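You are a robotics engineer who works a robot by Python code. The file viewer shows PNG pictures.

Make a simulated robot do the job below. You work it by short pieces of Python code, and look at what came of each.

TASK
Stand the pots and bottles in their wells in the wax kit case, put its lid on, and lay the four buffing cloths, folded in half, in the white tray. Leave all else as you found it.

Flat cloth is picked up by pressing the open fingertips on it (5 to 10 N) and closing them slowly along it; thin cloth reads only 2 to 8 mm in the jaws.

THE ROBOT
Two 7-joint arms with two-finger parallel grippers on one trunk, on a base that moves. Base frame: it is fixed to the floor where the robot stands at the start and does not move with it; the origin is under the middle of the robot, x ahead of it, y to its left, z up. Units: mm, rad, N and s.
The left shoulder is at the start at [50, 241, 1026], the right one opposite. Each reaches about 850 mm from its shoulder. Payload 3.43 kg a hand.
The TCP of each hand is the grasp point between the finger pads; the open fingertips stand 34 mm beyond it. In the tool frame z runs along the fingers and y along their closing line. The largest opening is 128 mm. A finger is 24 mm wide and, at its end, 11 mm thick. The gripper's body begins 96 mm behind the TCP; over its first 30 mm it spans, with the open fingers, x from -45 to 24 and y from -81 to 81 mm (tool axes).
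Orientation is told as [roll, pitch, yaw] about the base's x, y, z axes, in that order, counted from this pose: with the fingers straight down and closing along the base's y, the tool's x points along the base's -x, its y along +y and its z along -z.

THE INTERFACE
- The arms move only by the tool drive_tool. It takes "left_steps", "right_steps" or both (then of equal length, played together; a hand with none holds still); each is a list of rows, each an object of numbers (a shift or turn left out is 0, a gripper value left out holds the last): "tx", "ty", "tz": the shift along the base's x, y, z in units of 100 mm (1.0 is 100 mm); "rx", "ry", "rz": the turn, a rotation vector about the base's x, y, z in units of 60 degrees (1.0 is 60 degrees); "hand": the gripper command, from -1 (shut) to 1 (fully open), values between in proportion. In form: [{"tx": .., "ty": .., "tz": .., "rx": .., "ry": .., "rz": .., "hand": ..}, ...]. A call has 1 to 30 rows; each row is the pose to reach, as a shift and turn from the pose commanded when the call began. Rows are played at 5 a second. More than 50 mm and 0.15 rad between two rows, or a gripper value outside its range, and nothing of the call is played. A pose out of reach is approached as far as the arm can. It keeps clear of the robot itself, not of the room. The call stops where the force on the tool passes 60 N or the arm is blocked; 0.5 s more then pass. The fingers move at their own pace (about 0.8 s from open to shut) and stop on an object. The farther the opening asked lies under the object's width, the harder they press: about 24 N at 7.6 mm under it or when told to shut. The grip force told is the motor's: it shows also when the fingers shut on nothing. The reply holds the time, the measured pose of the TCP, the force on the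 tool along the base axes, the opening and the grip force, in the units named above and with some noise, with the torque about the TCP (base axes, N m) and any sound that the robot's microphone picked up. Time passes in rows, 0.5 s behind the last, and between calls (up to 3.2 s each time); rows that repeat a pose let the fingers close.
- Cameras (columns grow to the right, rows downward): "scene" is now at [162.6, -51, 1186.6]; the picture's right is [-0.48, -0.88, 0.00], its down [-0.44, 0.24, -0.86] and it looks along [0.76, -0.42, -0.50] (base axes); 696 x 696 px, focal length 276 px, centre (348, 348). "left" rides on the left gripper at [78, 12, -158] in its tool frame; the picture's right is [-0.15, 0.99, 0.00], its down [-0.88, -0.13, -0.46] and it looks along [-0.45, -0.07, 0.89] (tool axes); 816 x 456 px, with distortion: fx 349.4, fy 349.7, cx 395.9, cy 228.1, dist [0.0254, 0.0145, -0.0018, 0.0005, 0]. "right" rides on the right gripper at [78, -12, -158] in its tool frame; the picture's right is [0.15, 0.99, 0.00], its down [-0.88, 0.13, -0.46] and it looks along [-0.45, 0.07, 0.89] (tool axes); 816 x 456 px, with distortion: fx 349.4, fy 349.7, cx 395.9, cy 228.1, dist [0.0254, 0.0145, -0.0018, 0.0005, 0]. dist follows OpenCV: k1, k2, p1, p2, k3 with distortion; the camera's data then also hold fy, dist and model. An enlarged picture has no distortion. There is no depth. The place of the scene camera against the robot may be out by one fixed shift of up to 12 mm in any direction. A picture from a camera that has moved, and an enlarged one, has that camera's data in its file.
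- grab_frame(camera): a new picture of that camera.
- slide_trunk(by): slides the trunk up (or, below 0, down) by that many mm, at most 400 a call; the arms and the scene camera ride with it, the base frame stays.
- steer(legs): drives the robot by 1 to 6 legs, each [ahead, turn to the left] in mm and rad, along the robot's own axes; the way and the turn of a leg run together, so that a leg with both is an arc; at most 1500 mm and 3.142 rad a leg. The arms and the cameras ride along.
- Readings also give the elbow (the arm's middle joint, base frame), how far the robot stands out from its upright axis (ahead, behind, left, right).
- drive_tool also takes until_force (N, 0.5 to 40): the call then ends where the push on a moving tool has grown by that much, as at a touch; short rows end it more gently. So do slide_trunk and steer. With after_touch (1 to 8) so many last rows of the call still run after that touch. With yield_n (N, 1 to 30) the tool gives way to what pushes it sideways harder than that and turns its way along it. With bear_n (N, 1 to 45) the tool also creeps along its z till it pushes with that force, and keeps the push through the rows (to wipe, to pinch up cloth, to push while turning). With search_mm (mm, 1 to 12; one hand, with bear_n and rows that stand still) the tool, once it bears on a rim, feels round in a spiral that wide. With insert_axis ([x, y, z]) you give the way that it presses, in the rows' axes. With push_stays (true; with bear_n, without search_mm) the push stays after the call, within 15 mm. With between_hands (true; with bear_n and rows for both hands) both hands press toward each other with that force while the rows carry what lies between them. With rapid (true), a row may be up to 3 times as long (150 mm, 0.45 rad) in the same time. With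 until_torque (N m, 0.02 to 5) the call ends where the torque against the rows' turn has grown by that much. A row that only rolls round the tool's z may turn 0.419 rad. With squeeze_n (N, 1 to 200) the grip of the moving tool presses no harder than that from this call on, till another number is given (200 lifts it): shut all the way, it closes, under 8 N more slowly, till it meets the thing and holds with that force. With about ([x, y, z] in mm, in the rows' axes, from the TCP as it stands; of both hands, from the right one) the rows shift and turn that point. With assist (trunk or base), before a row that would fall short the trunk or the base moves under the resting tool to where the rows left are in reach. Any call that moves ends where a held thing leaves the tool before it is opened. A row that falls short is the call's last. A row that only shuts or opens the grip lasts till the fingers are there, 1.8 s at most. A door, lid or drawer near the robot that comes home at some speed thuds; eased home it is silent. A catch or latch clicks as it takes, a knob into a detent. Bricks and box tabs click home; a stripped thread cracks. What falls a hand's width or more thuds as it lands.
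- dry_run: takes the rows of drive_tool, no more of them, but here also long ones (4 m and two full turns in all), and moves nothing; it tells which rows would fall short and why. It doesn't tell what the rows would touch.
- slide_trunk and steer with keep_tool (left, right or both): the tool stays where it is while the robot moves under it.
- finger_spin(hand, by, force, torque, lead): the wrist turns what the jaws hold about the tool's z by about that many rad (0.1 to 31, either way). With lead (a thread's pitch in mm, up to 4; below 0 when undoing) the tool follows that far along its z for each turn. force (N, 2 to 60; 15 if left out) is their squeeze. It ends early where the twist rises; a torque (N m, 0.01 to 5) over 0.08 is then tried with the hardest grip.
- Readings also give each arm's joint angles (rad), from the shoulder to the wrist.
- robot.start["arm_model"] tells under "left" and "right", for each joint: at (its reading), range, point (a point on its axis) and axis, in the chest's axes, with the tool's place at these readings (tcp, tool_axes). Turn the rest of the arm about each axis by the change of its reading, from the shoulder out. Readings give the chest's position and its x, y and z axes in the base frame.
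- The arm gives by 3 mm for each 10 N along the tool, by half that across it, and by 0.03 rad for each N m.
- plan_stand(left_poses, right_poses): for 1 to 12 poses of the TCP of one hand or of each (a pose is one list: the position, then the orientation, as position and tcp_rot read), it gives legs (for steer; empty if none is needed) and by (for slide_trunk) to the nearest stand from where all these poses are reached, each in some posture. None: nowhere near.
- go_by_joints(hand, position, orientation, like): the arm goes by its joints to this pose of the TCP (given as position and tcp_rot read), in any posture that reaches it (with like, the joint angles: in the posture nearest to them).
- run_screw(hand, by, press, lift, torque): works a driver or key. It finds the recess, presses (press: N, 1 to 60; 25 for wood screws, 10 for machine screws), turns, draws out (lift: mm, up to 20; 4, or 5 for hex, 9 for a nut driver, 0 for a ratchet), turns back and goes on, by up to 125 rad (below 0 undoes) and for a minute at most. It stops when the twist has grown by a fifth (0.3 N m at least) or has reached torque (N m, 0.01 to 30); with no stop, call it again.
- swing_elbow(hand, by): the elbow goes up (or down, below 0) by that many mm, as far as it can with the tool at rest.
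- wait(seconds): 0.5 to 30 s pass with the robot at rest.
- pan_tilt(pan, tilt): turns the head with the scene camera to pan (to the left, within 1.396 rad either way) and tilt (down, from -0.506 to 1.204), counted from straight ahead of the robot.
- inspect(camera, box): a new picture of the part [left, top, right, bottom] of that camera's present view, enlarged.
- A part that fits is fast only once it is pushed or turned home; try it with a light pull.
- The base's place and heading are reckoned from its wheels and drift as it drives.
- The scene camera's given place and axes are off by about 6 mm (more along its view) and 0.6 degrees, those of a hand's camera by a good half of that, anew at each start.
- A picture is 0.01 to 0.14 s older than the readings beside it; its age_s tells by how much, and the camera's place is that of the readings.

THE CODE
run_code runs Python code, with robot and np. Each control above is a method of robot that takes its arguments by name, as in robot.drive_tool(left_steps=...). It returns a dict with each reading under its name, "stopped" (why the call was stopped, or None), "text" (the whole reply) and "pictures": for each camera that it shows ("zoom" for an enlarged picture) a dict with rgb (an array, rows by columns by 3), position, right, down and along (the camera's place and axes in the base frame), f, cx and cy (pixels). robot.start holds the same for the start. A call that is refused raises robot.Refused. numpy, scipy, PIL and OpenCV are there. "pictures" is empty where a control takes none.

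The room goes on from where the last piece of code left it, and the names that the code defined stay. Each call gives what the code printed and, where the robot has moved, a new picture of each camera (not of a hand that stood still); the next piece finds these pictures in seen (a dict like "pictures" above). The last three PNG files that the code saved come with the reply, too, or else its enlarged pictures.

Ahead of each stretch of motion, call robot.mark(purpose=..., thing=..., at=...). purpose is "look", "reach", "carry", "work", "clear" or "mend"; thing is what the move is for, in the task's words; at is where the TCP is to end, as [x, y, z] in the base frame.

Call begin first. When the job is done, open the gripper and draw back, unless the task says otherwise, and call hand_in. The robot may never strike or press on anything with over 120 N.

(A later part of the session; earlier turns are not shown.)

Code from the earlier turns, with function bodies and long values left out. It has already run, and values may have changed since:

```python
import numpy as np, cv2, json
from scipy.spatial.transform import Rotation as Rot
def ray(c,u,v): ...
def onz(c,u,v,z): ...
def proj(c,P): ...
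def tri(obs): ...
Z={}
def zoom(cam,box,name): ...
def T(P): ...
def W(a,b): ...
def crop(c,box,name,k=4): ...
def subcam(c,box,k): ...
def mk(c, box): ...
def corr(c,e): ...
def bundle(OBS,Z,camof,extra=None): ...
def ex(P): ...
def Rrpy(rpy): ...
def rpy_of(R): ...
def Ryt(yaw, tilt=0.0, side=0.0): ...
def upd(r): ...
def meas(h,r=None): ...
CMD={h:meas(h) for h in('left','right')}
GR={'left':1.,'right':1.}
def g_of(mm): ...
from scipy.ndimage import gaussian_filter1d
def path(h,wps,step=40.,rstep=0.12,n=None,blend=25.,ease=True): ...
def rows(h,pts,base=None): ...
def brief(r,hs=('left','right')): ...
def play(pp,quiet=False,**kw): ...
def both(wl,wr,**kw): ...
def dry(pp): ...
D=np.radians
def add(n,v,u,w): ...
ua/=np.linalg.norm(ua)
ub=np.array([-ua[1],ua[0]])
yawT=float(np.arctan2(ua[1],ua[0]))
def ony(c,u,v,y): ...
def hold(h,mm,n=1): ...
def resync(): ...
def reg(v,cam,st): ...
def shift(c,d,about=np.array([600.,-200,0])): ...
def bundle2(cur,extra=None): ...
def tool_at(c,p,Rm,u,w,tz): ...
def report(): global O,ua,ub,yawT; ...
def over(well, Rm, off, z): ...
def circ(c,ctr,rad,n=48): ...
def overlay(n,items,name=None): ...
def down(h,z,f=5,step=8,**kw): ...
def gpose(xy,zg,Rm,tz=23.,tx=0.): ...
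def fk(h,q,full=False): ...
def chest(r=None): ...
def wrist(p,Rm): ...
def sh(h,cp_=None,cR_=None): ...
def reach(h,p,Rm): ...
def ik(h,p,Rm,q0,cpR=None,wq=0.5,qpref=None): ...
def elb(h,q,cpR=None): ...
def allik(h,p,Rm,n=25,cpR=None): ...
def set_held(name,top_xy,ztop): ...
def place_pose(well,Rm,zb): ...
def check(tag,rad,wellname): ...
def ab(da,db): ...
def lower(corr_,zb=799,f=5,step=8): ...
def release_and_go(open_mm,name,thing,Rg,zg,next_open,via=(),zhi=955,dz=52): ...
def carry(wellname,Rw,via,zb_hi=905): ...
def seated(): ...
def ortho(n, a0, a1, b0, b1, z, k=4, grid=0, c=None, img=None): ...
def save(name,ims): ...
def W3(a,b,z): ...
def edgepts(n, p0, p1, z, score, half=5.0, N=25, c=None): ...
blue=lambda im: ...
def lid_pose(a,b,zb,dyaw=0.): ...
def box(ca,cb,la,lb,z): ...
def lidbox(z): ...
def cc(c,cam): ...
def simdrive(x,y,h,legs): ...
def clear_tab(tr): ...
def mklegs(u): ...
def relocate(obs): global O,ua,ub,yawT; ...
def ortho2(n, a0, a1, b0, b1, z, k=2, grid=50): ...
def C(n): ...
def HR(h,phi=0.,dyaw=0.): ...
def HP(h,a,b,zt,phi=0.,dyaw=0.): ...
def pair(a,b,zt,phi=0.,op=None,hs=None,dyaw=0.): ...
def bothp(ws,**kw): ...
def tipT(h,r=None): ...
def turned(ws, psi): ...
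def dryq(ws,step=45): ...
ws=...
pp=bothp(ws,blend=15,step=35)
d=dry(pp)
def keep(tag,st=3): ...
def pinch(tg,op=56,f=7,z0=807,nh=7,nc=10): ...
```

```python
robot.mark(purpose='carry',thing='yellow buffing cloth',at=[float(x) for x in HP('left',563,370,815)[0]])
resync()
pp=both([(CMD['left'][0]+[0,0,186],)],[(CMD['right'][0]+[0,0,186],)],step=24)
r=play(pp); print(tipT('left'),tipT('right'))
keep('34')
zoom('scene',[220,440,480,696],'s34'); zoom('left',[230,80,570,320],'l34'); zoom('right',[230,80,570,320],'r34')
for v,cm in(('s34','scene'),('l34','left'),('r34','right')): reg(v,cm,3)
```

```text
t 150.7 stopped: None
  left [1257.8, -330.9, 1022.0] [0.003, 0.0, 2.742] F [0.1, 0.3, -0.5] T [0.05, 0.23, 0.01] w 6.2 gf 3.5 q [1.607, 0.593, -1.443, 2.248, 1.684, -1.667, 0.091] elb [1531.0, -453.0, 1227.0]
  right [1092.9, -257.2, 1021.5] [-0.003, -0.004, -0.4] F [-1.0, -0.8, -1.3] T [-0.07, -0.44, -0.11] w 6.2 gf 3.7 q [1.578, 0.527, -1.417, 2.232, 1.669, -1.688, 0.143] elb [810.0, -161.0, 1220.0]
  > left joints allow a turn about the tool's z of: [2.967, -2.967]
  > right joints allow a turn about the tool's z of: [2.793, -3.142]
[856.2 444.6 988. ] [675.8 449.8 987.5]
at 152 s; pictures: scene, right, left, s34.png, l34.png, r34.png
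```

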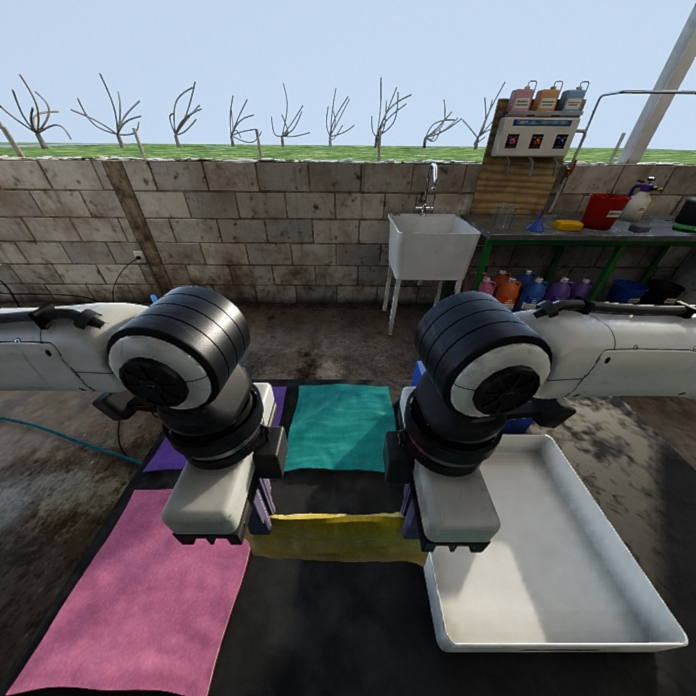

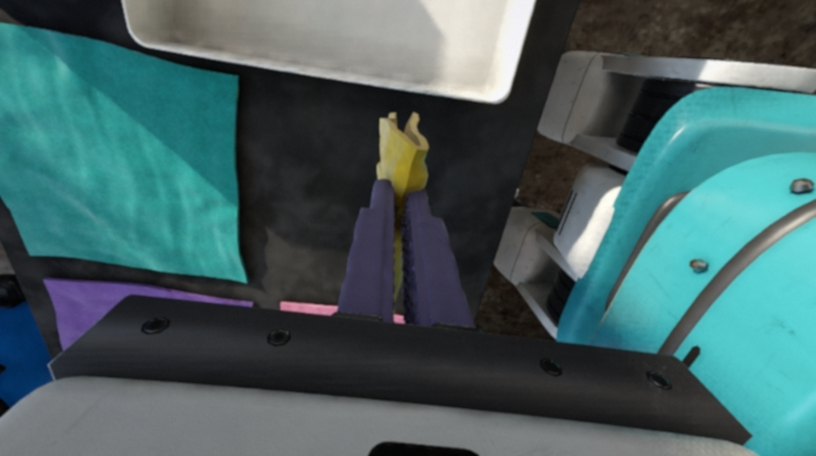

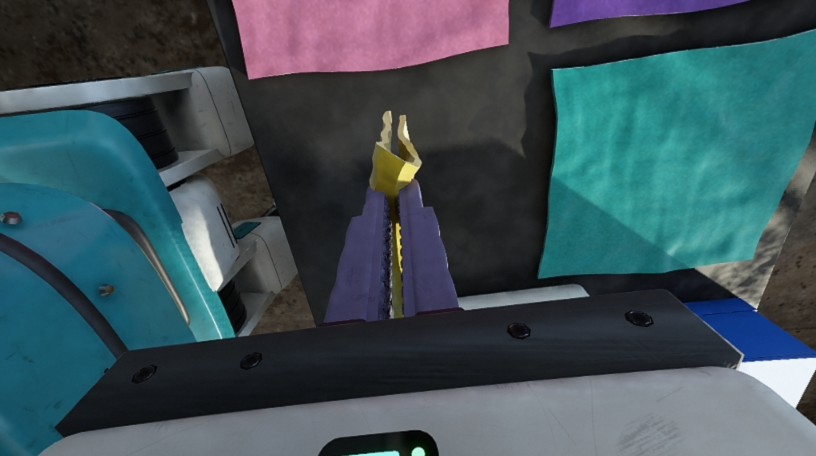

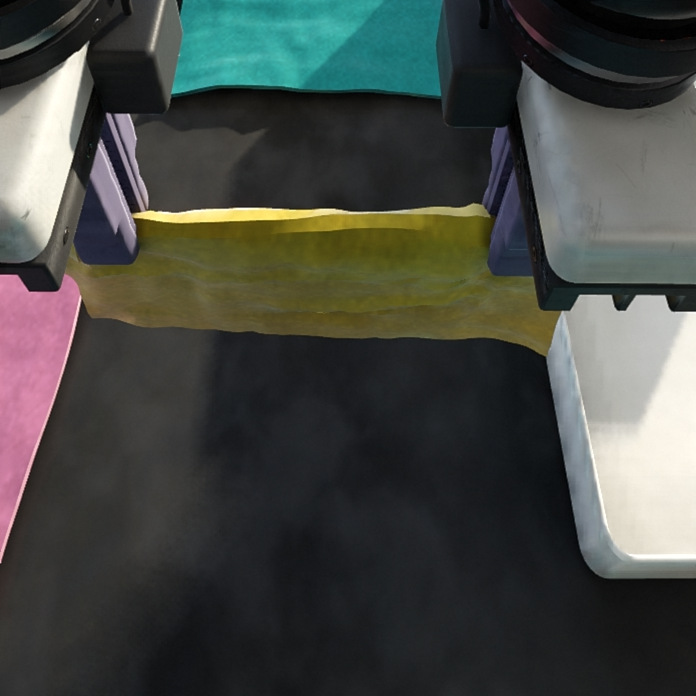

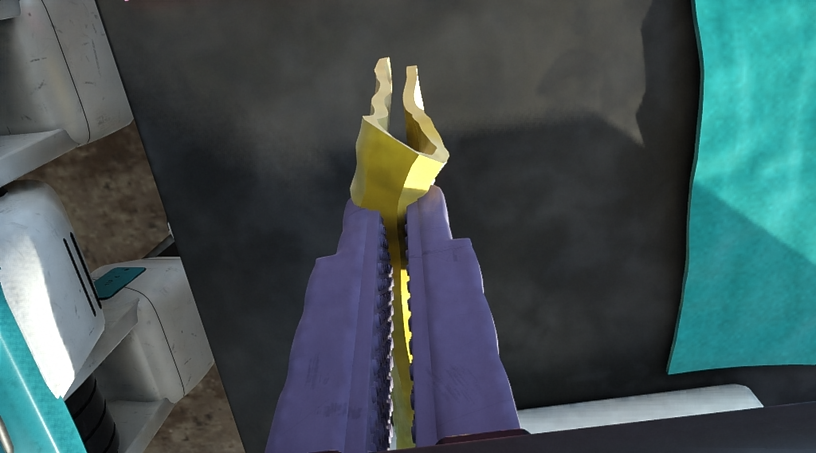

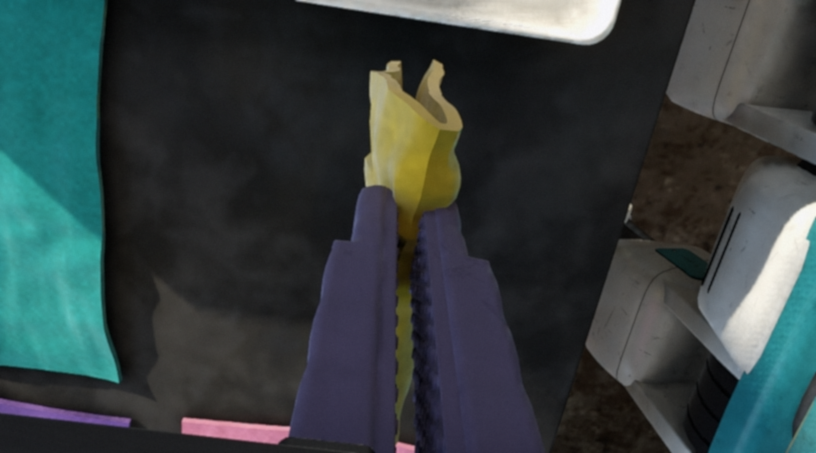

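```python
def onb(c,u,v,b):
    o_,d=ray(c,u,v); n=np.array([*ub,0]); p_=o_+d*(b-T(o_)[1])/(d@n); return np.array([*T(p_),p_[2]])
def ona(c,u,v,a):
    o_,d=ray(c,u,v); n=np.array([*ua,0]); p_=o_+d*(a-T(o_)[0])/(d@n); return np.array([*T(p_),p_[2]])
c=C('s34'); print('bottom',onb(c,330,336,455),onb(c,92,318,452),onb(c,546,354,462),'top',onb(c,330,216,447))
for a_ in (885,890,895): print('L ends',ona(C('l34'),384,58,a_),ona(C('l34'),412,67,a_))
for a_ in (640,645): print('R ends',ona(C('r34'),394,62,a_),ona(C('r34'),437,61,a_))
r=upd(robot.steer(legs=[[0,-D(12)]])); resync(); brief(r); cp,cR=chest(); print(T(cp),np.degrees(np.arctan2(cR[1,0],cR[0,0])-yawT)); print(tipT('left'),tipT('right'))
```

```text
bottom [758.7 455.  883.8] [881.5 452.  902.8] [644.8 462.  879.5] top [ 758.4  447.  1014.2]
L ends [885.  445.9 836.1] [885.  432.9 875.7]
L ends [890.  444.7 870.6] [890.  433.  906.2]
L ends [895.  443.5 905.1] [895.  433.1 936.8]
R ends [640.  440.6 915.2] [640.  458.1 897.8]
R ends [645.  440.9 884.3] [645.  460.5 864.8]
t 153.4 stopped: None
  left [1190.4, -316.9, 1021.5] [0.004, 0.0, 2.532] F [-0.2, 0.9, -0.5] T [-0.02, 0.01, 0.06] w 6.2 gf 3.0 q [1.607, 0.592, -1.445, 2.248, 1.682, -1.667, 0.091] elb [1432.0, -494.0, 1227.0]
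  right [1044.5, -210.2, 1021.0] [-0.004, -0.002, -0.611] F [-2.8, -0.3, 0.6] T [-0.21, -0.8, -0.08] w 6.2 gf 3.8 q [1.576, 0.529, -1.419, 2.232, 1.667, -1.688, 0.141] elb [788.0, -58.0, 1219.0]
[759.1 756.8] -102.38141627058202
[788.6 431.8 987.5] [613.1 474.7 987. ]
at 154 s; pictures: scene, right, left
```

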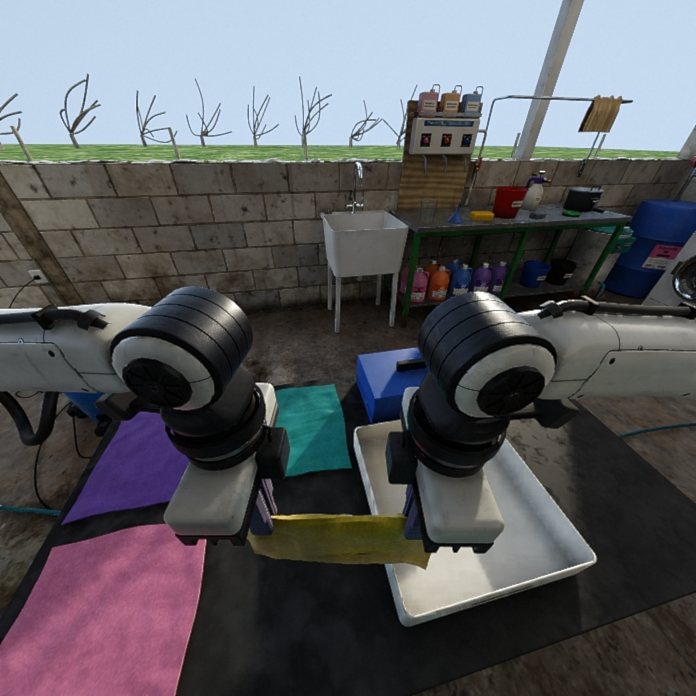

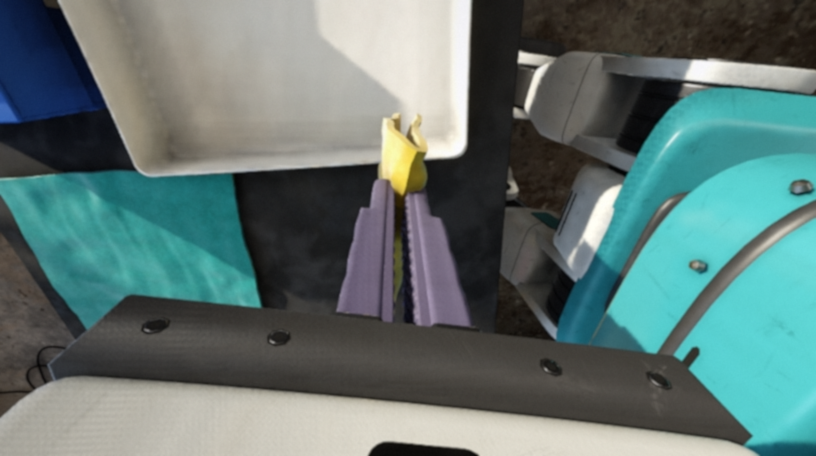

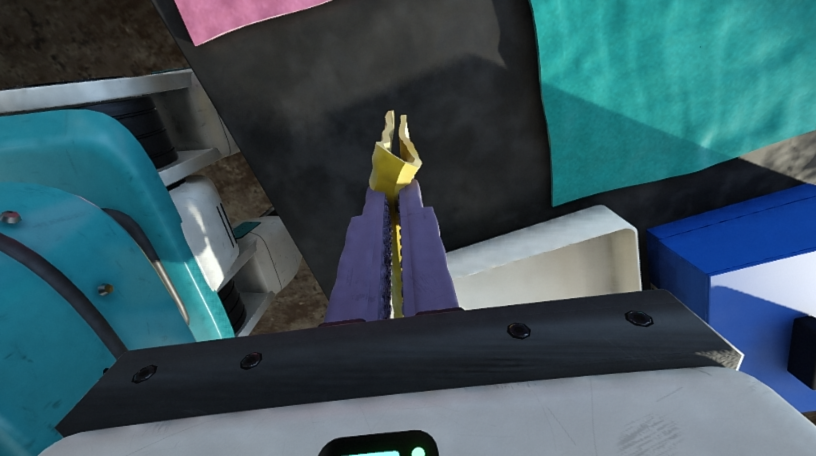

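```python
PS={}
def pair_now():
    l,r_=tipT('left'),tipT('right'); m=(l+r_)/2; d=l-r_
    zl=meas('left')[1][:,2]; dy=np.arctan2(d[1],d[0]); nb=Rot.from_euler('z',dy).as_matrix()@np.array([*ub,0])
    return np.array([m[0],m[1],m[2],np.arcsin(-zl@nb),dy,np.hypot(d[0],d[1])/2,(GR['left']+1)*64])
def ppath(keys,step=30.,blend=12.,ease=True,start=None):
    # keys: dicts of a,b,z,phi,dy,hs,op (left out: holds)
    nm=['a','b','z','phi','dy','hs','op']; K=[np.array(pair_now() if start is None else start,float)]
    for k in keys:
        v=K[-1].copy()
        for i,n_ in enumerate(nm):
            if n_ in k: v[i]=k[n_]
        K.append(v)
    K=np.array(K); dK=np.diff(K,axis=0)
    cost=np.maximum.reduce([(np.linalg.norm(dK[:,:3],axis=1)+np.abs(dK[:,5])+60*np.abs(dK[:,4]))/step,np.abs(dK[:,3])/.1,np.abs(dK[:,4])/.1,np.abs(dK[:,6])/25,1e-3+0*dK[:,0]])
    t=np.r_[0,np.cumsum(cost)]; tt=np.linspace(0,t[-1],600); V=np.stack([np.interp(tt,t,K[:,i]) for i in range(7)],1)
    if len(K)>2 and blend>0:
        sg=min(blend/step/(t[-1]/600),100); ext=np.r_[2*V[0]-V[:0:-1],V,2*V[-1]-V[-2::-1]]; V2=gaussian_filter1d(ext,sg,axis=0)[599:1199]; V[:,:6]=V2[:,:6]
    n=int(np.ceil(t[-1]))+(2 if ease else 0); w=np.ones(n)
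    if ease and n>=4: w[0]=w[-1]=.35; w[1]=w[-2]=.7
    s_=np.cumsum(w)/w.sum()*t[-1]; out={'left':[],'right':[]}
    for x in s_:
        v=[np.interp(x,tt,V[:,i]) for i in range(7)]; pr=pair(v[0],v[1],v[2],v[3],hs=v[5],dyaw=v[4])
        for h in out: out[h].append((pr[h][0],pr[h][1],g_of(v[6])))
    return out
print(pair_now())
pp=ppath([dict(a=540,b=330,z=988,dy=0,phi=D(8)),dict(a=473.5,b=275,z=980,phi=D(14)),dict(b=263,z=925,phi=D(15))],step=30)
d=dry(pp)
if d['text'].startswith('every'):
    r=play(pp); print(pair_now()); keep('35')
    zoom('left',[200,40,600,320],'l35'); zoom('right',[200,40,600,320],'r35'); zoom('scene',[340,370,620,650],'s35')
    for v,cm in(('s35','scene'),('l35','left'),('r35','right')): reg(v,cm,3)
```

```text
[700.8 453.3 987.3   0.   -0.2  90.3   0. ]
every row is in reach
t 158.0 stopped: None
  left [921.6, -379.4, 957.8] [0.257, 0.0, 2.752] F [-0.3, 0.1, -0.6] T [-0.06, 0.17, -0.01] w 6.2 gf 2.9 q [1.55, -0.126, -1.641, 1.164, 1.321, -1.487, -0.042] elb [1234.0, -401.0, 1207.0]
  right [754.6, -309.7, 957.5] [-0.257, 0.003, -0.389] F [-0.9, 0.7, 1.6] T [-0.33, -0.32, 0.09] w 6.0 gf 3.4 q [1.412, 0.873, -1.44, 1.632, 1.333, -1.367, -1.025] elb [755.0, 45.0, 1183.0]
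  > left joints allow a turn about the tool's z of: [2.967, -3.142]
  > right joints allow a turn about the tool's z of: [4.014, -1.92]
[473.5 263.3 924.8   0.3  -0.   90.5   0. ]
at 159 s; pictures: scene, right, left, l35.png, r35.png, s35.png
```

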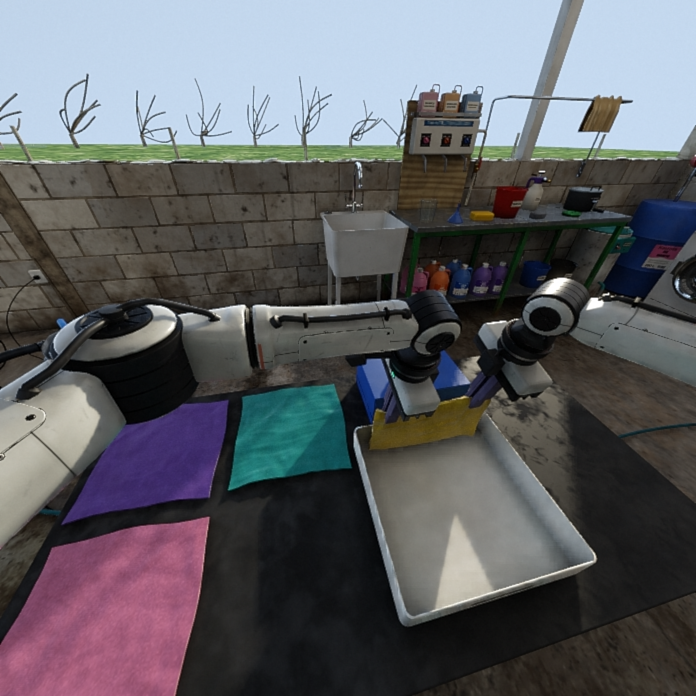

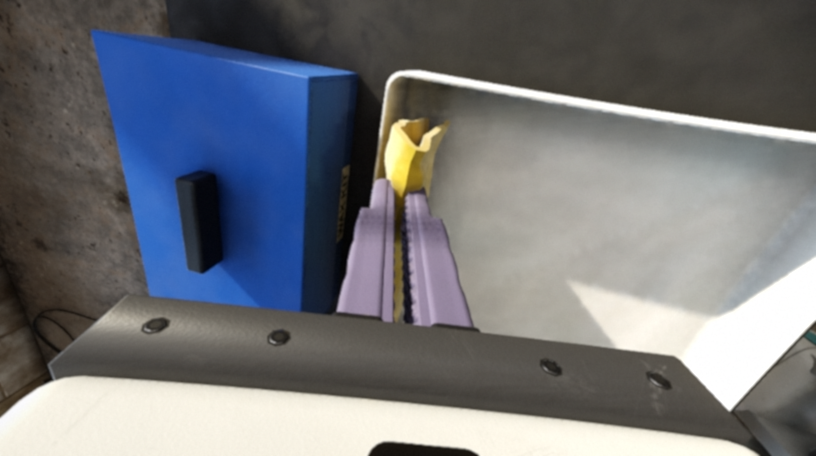

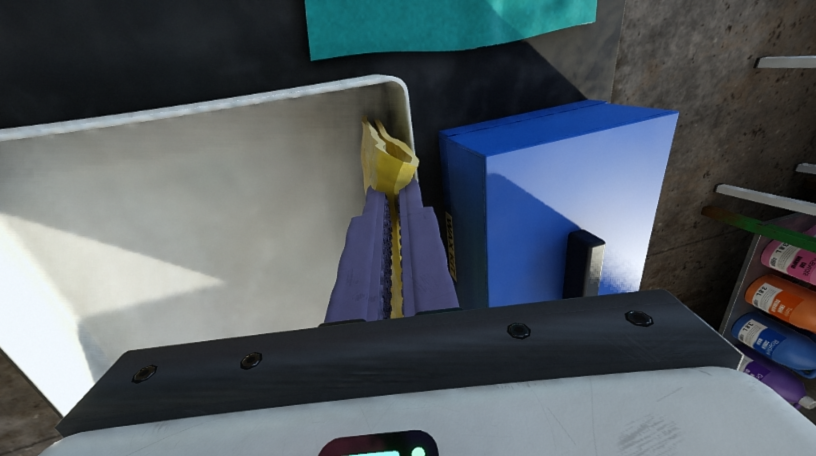

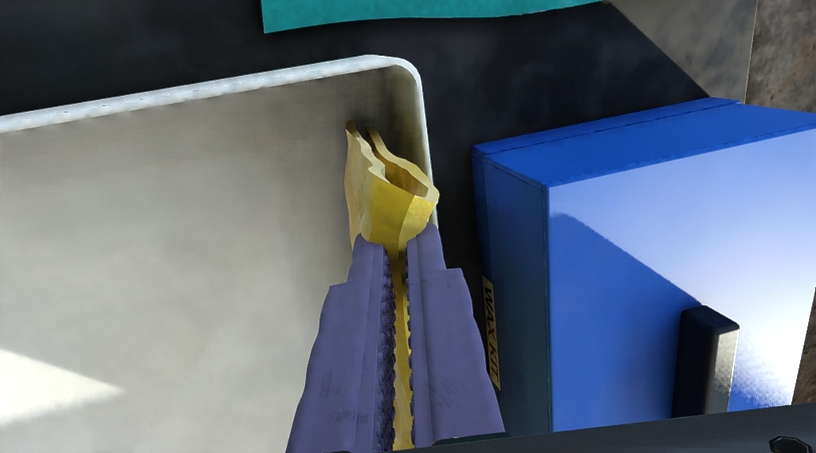

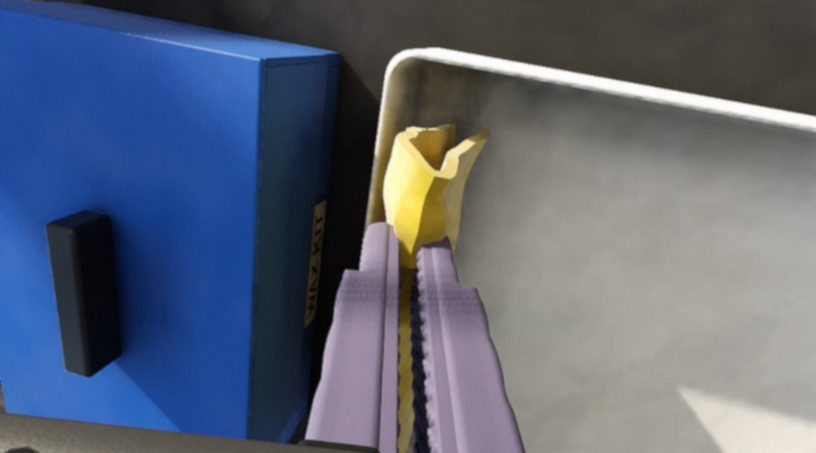

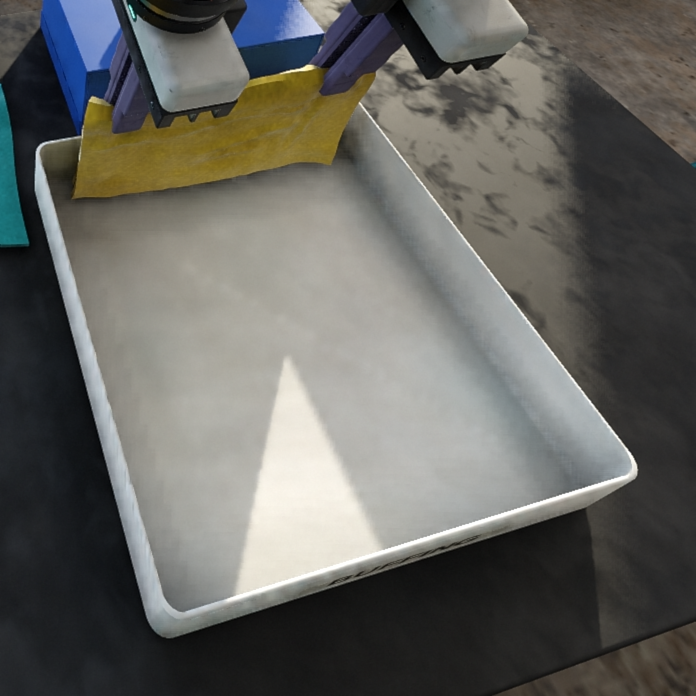

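```python
for ob in ([('l35',350,122),('s35',73,198)],[('r35',487,130),('s35',332,164)]):
    p_,e=tri([(C(v),u,w) for v,u,w in ob]); print(T(p_),p_[2],e)
print('lid',T(onz(C('l35'),548,186,894)),T(onz(C('r35'),261,59,894)))
save('o1',[ortho2('s35',290,650,200,570,860,1.5),ortho2('L35',290,650,200,570,860,1.5)])
```

```text
[595.7 253. ] 803.3382222156719 [0.2, 0.2]
[351.3 273.9] 811.6480520224161 [0.8, 0.8]
lid [567.3 186.4] [329.6 188.2]
at 159 s; pictures: o1.png
```

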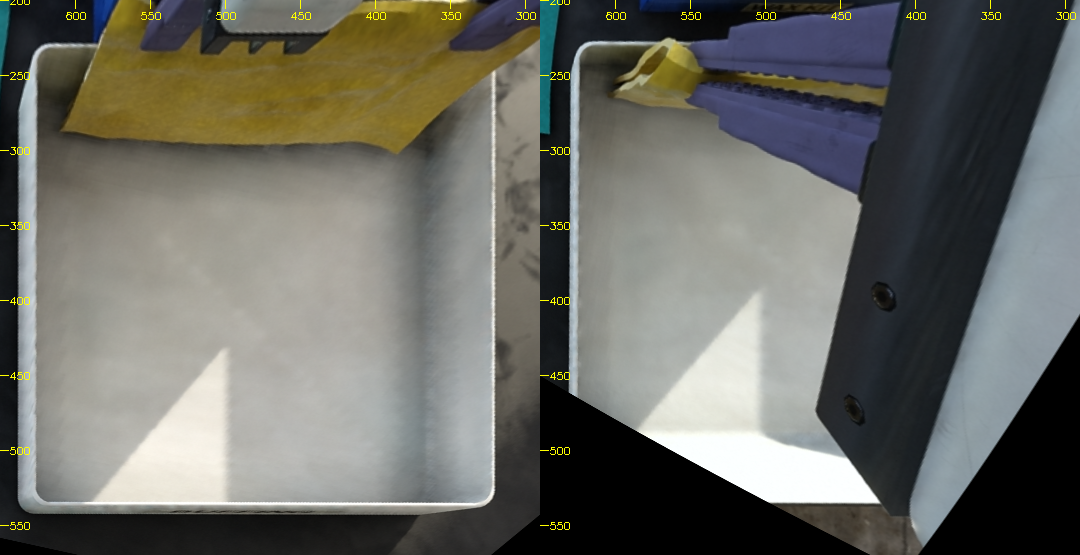

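```python
pp=ppath([dict(b=287,z=914),dict(b=335,z=862,phi=D(20)),dict(b=380,z=818,phi=D(22))],step=14,blend=6)
d=dry(pp)
if d['text'].startswith('every'):
    r=play(pp); print(pair_now()); keep('36')
    zoom('left',[200,40,600,320],'l36'); zoom('right',[200,40,600,320],'r36'); zoom('scene',[340,370,620,650],'s36')
    for v,cm in(('s36','scene'),('l36','left'),('r36','right')): reg(v,cm,3)
```

```text
every row is in reach
t 162.0 stopped: None
  left [967.5, -268.1, 849.9] [0.379, -0.002, 2.745] F [0.4, -0.1, 0.5] T [-0.06, 0.28, -0.04] w 6.2 gf 2.9 q [1.391, -0.216, -1.881, 1.478, 1.061, -1.443, 0.457] elb [1219.0, -376.0, 1156.0]
  right [800.6, -198.5, 849.5] [-0.379, 0.003, -0.393] F [-2.1, -1.1, 0.3] T [0.08, -0.42, 0.17] w 6.0 gf 3.5 q [1.11, 1.213, -1.562, 2.089, 0.92, -1.018, -0.74] elb [763.0, 159.0, 1159.0]
  > left joints allow a turn about the tool's z of: [2.269, -3.142]
  > right joints allow a turn about the tool's z of: [3.84, -2.618]
[473.4 379.7 818.1   0.4  -0.   90.4   0. ]
at 162 s; pictures: scene, right, left, l36.png, r36.png, s36.png
```

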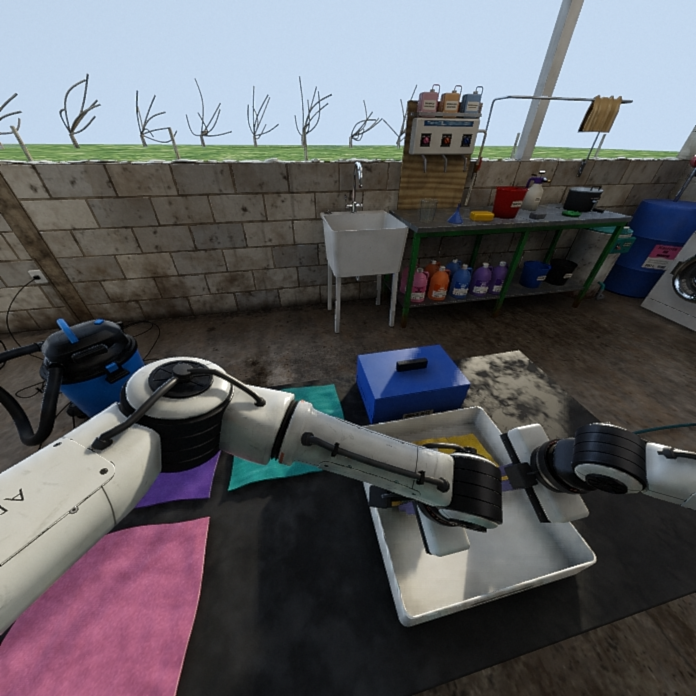

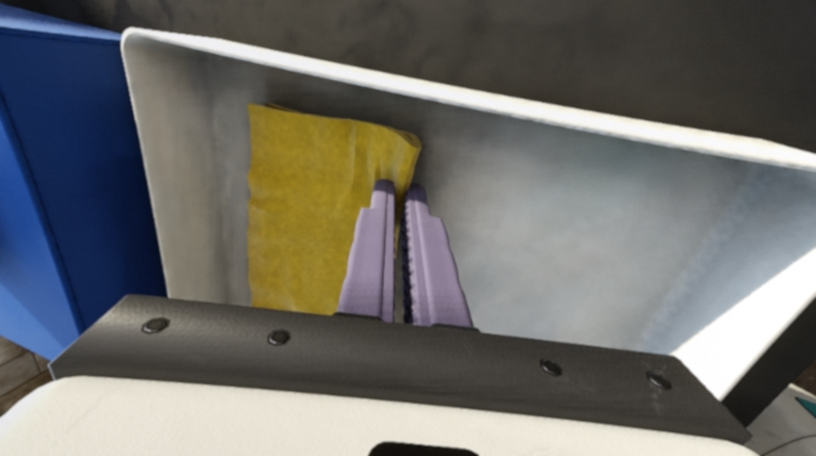

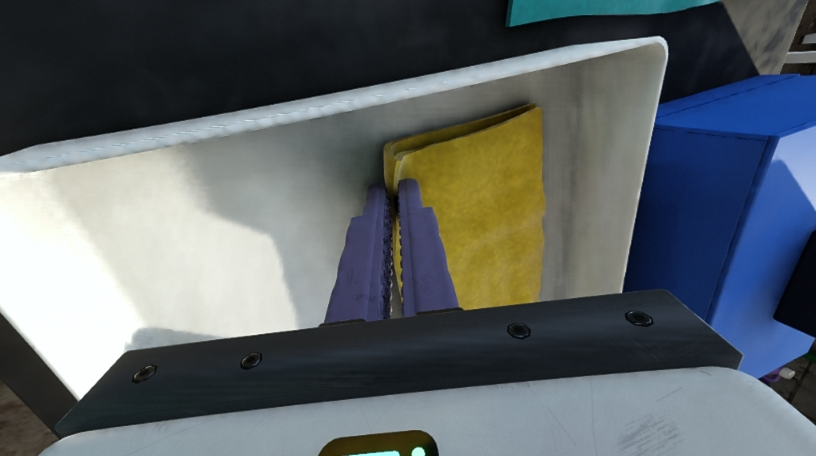

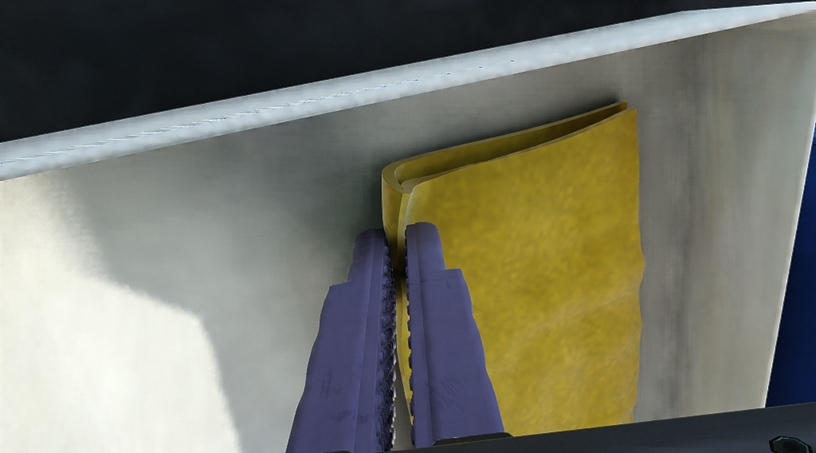

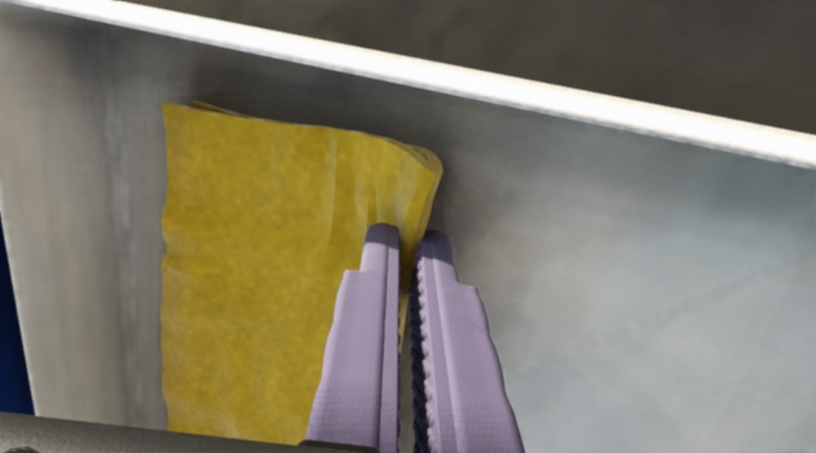

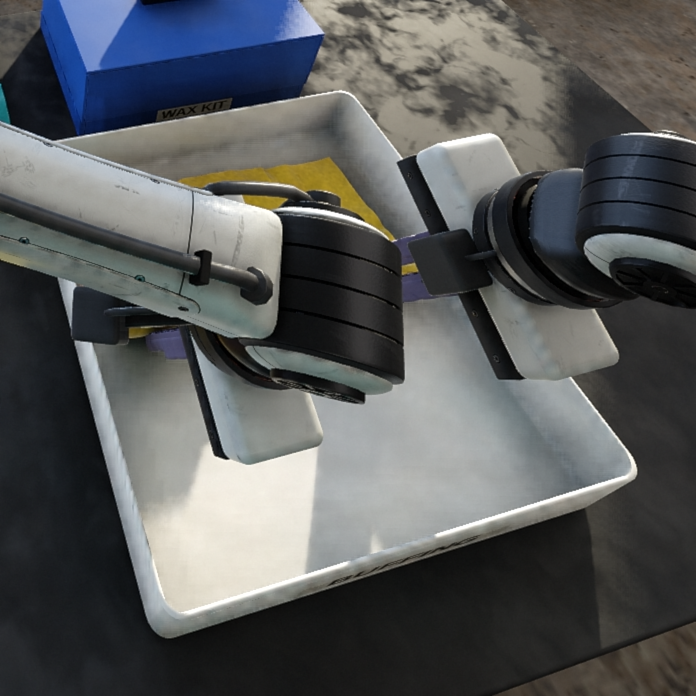

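```python
robot.mark(purpose='clear',thing='yellow buffing cloth',at=[float(x) for x in HP('left',620,330,930)[0]])
pp=ppath([dict(b=384,z=819,op=14),dict(b=389,z=821,op=30),dict(b=391,z=826,op=31)],step=4,blend=0,ease=False)
st=np.array([473.4,391,826,D(22),0,90.4,31])
p2=ppath([dict(b=398,z=870,phi=D(14),op=36),dict(a=500,b=370,z=925,phi=D(0),op=56)],step=28,blend=12,start=st)
pp={h:pp[h]+p2[h] for h in pp}; d=dry(pp)
if d['text'].startswith('every'):
    r=play(pp); keep('37')
    zoom('left',[200,40,640,320],'l37'); zoom('right',[160,40,600,320],'r37')
    for v,cm in(('l37','left'),('r37','right')): reg(v,cm,3)
```

```text
every row is in reach
t 164.8 stopped: None
  left [983.4, -298.7, 958.9] [0.0, -0.002, 2.749] F [1.5, 0.5, -0.7] T [-0.11, 0.39, -0.06] w 56.4 gf 0.1 q [1.504, -0.024, -1.557, 1.429, 1.503, -1.576, 0.098] elb [1258.0, -422.0, 1194.0]
  right [817.0, -229.6, 959.6] [-0.002, -0.002, -0.393] F [-2.0, 1.0, 0.1] T [-0.28, -0.46, 0.0] w 56.8 gf 0.0 q [1.438, 0.937, -1.463, 1.834, 1.496, -1.592, -0.895] elb [752.0, 65.1, 1190.0]
  > left joints allow a turn about the tool's z of: [2.967, -2.967]
  > right joints allow a turn about the tool's z of: [3.84, -2.094]
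at 165 s; pictures: scene, right, left, l37.png, r37.png
```

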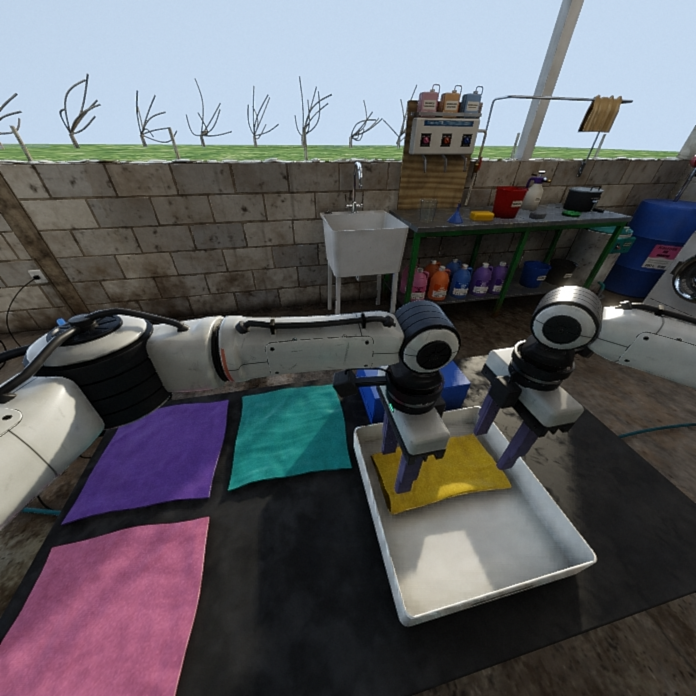

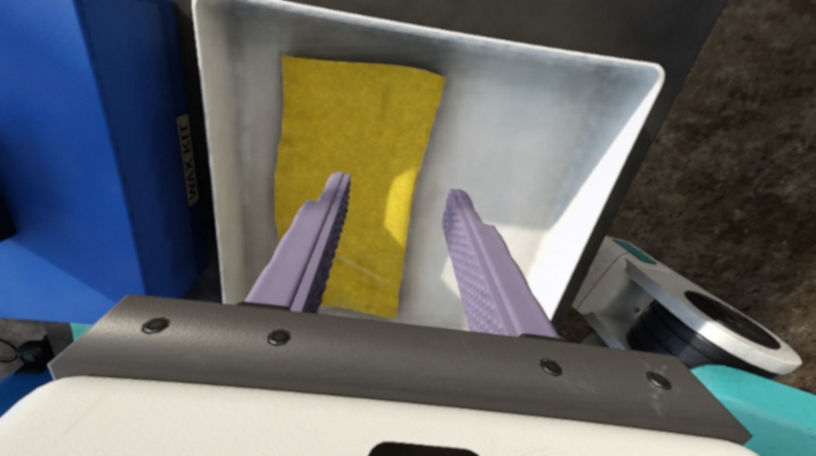

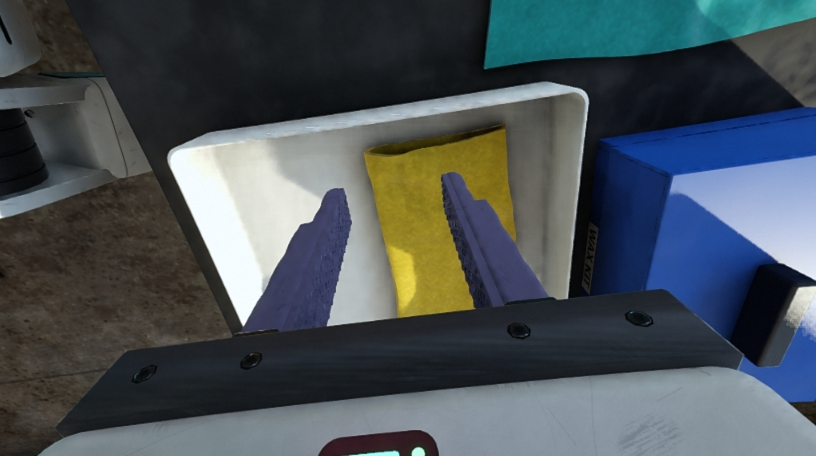

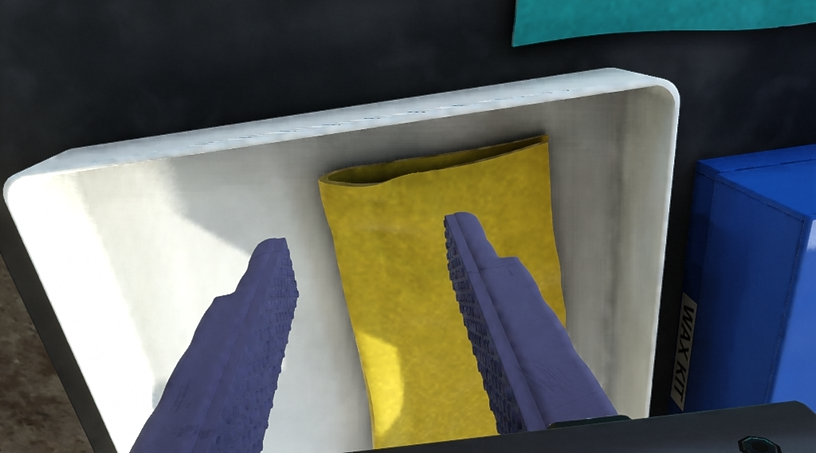

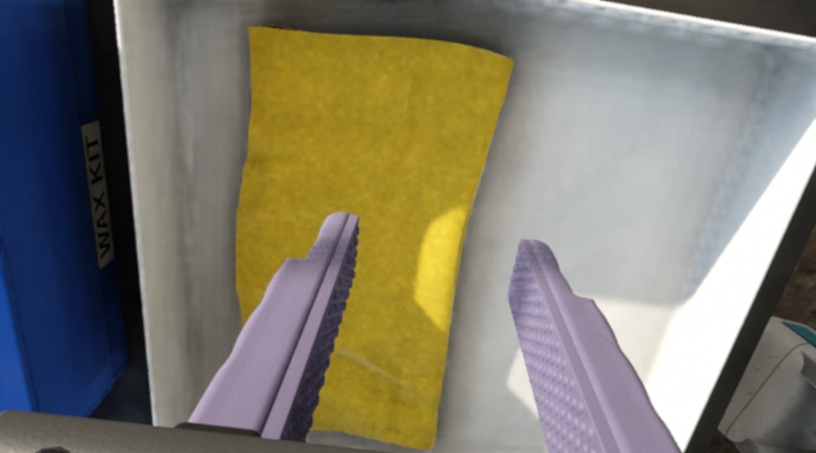

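```python
save('o1',[ortho2('R37',310,640,220,545,814,1.6),ortho2('L37',310,640,220,545,814,1.6)])
for ob in ([('l37',319,180),('r37',433,448)],[('l37',548,138),('S37',371,456)],[('r37',514,60),('S37',511,486)],[('r37',249,27),('S37',474,433)]):
    p_,e=tri([(C(v),u,w) for v,u,w in ob]); print(T(p_),p_[2].round(1),e)
robot.mark(purpose='reach',thing='teal buffing cloth',at=[float(x) for x in HP('left',853,151,804)[0]])
r=upd(robot.steer(legs=[[0,D(12)]])); resync(); cp,cR=chest(); print(T(cp),np.degrees(np.arctan2(cR[1,0],cR[0,0])-yawT),pair_now())
pp=ppath([dict(a=745,b=185,z=895,dy=D(-0.8),hs=90,phi=0),dict(a=764,b=153,z=850,dy=D(-1.5)),dict(z=816)],step=35,blend=12)
d=dry(pp)
if d['text'].startswith('every'): r=play(pp); print(tipT('left'),tipT('right')); keep('38'); save('o2',[ortho2('L38',790,920,0,320,804,2.2),ortho2('R38',610,740,0,320,804,2.2)])
```

```text
[594.6 395.4] 818.1 [0.2, 0.2]
[596.7 270.9] 807.0 [0.8, 0.8]
[348.2 398.1] 819.0 [0.9, 0.9]
[351.7 272.7] 820.5 [0.3, 0.3]
[759.4 756.5] -90.47626377328058 [585.6 324.8 925.1   0.    0.2  90.1  56. ]
every row is in reach
t 169.1 stopped: None
  left [1144.1, -602.2, 849.8] [-0.004, 0.0, 2.73] F [0.2, 0.6, -0.1] T [-0.14, 0.06, 0.03] w 56.4 gf 0.0 q [1.346, 0.096, -1.576, 0.688, 1.449, -1.384, -0.979] elb [1381.0, -428.0, 1145.0]
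  right [979.3, -528.3, 849.7] [-0.002, 0.004, -0.412] F [-1.5, 0.7, 1.5] T [-0.14, -0.27, -0.11] w 56.8 gf 0.0 q [1.312, 0.054, -1.489, 0.681, 1.349, -1.414, -0.927] elb [931.0, -236.0, 1137.0]
  > left joints allow a turn about the tool's z of: [1.92, -4.014]
  > right joints allow a turn about the tool's z of: [3.84, -2.094]
[854.7 150.7 815.8] [674.  155.9 815.7]
at 169 s; pictures: scene, right, left, o1.png, o2.png
```

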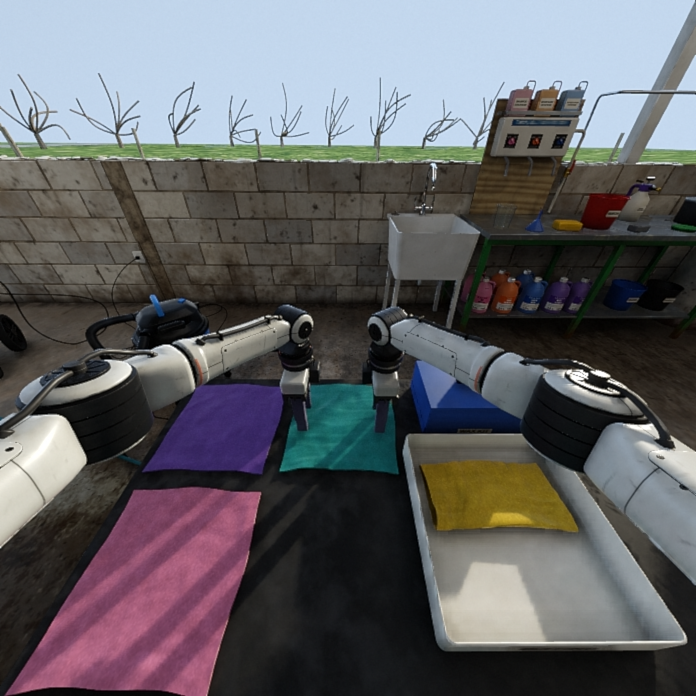

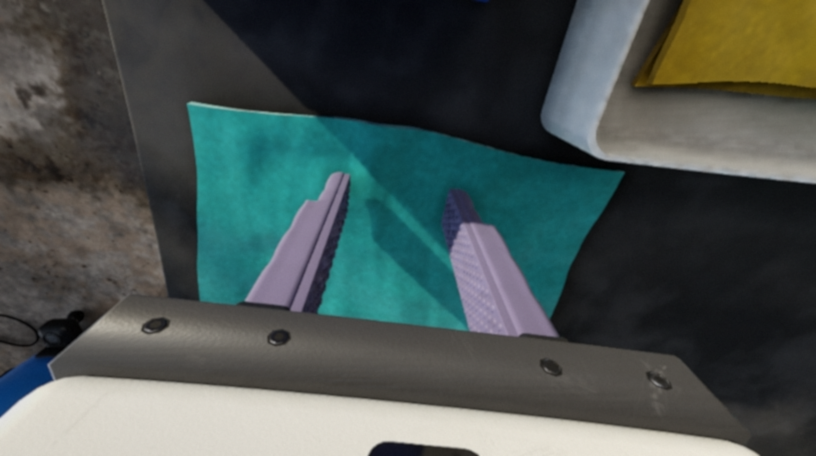

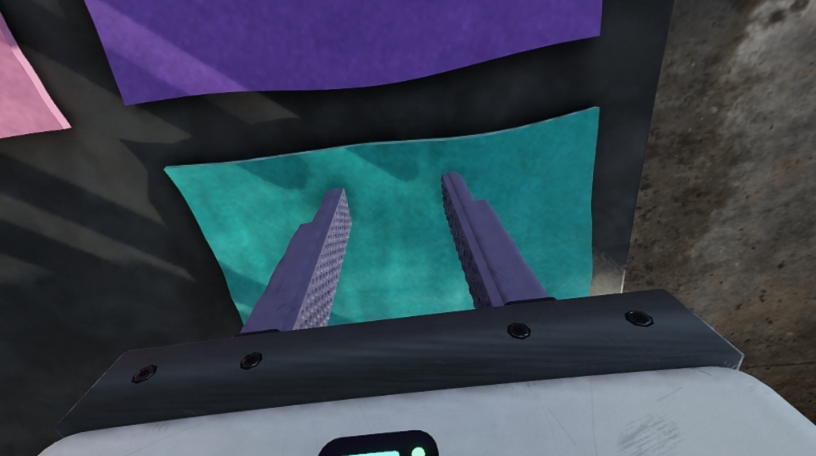

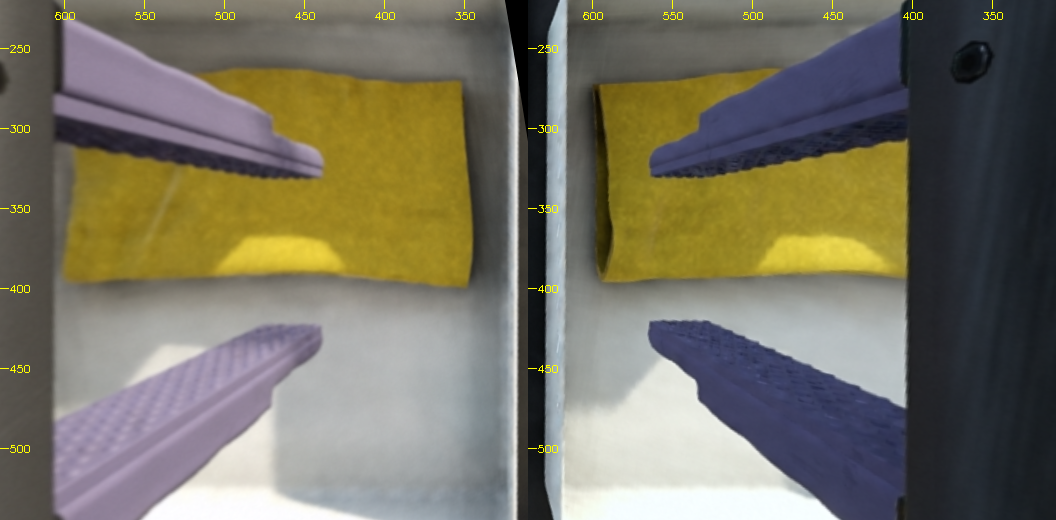

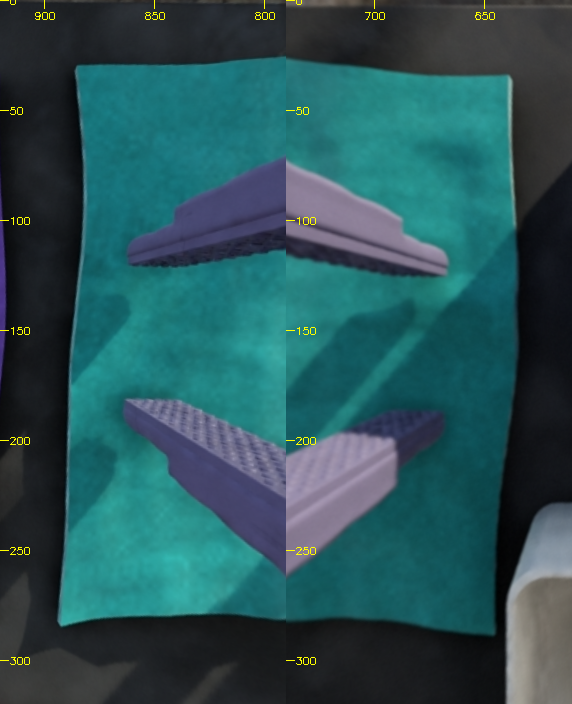

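```python
robot.mark(purpose='work',thing='teal buffing cloth',at=[float(x) for x in HP('left',854,154,803)[0]])
resync()
r=pinch({'left':(854.5,154),'right':(674,159.3)},z0=805,nh=5,nc=8)
```

```text
t 178.8 stopped: None
  left [1144.3, -598.9, 838.3] [0.003, -0.002, 2.721] F [0.9, -0.2, 7.5] T [-0.23, 0.27, -0.11] w 8.1 gf 3.2 q [1.321, 0.096, -1.573, 0.691, 1.431, -1.361, -0.983] elb [1382.0, -427.0, 1138.0]
  right [981.2, -526.1, 837.8] [-0.003, 0.0, -0.415] F [-2.7, -0.8, 6.5] T [0.2, -0.64, -0.06] w 8.5 gf 5.6 q [1.288, 0.049, -1.482, 0.668, 1.335, -1.395, -0.929] elb [934.0, -235.0, 1130.0]
  > left joints allow a turn about the tool's z of: [1.92, -4.014]
  > right joints allow a turn about the tool's z of: [4.014, -2.094]
left [853.6 153.6 804.3]
right [675.1 158.6 803.8]
at 179 s; pictures: scene, right, left
```

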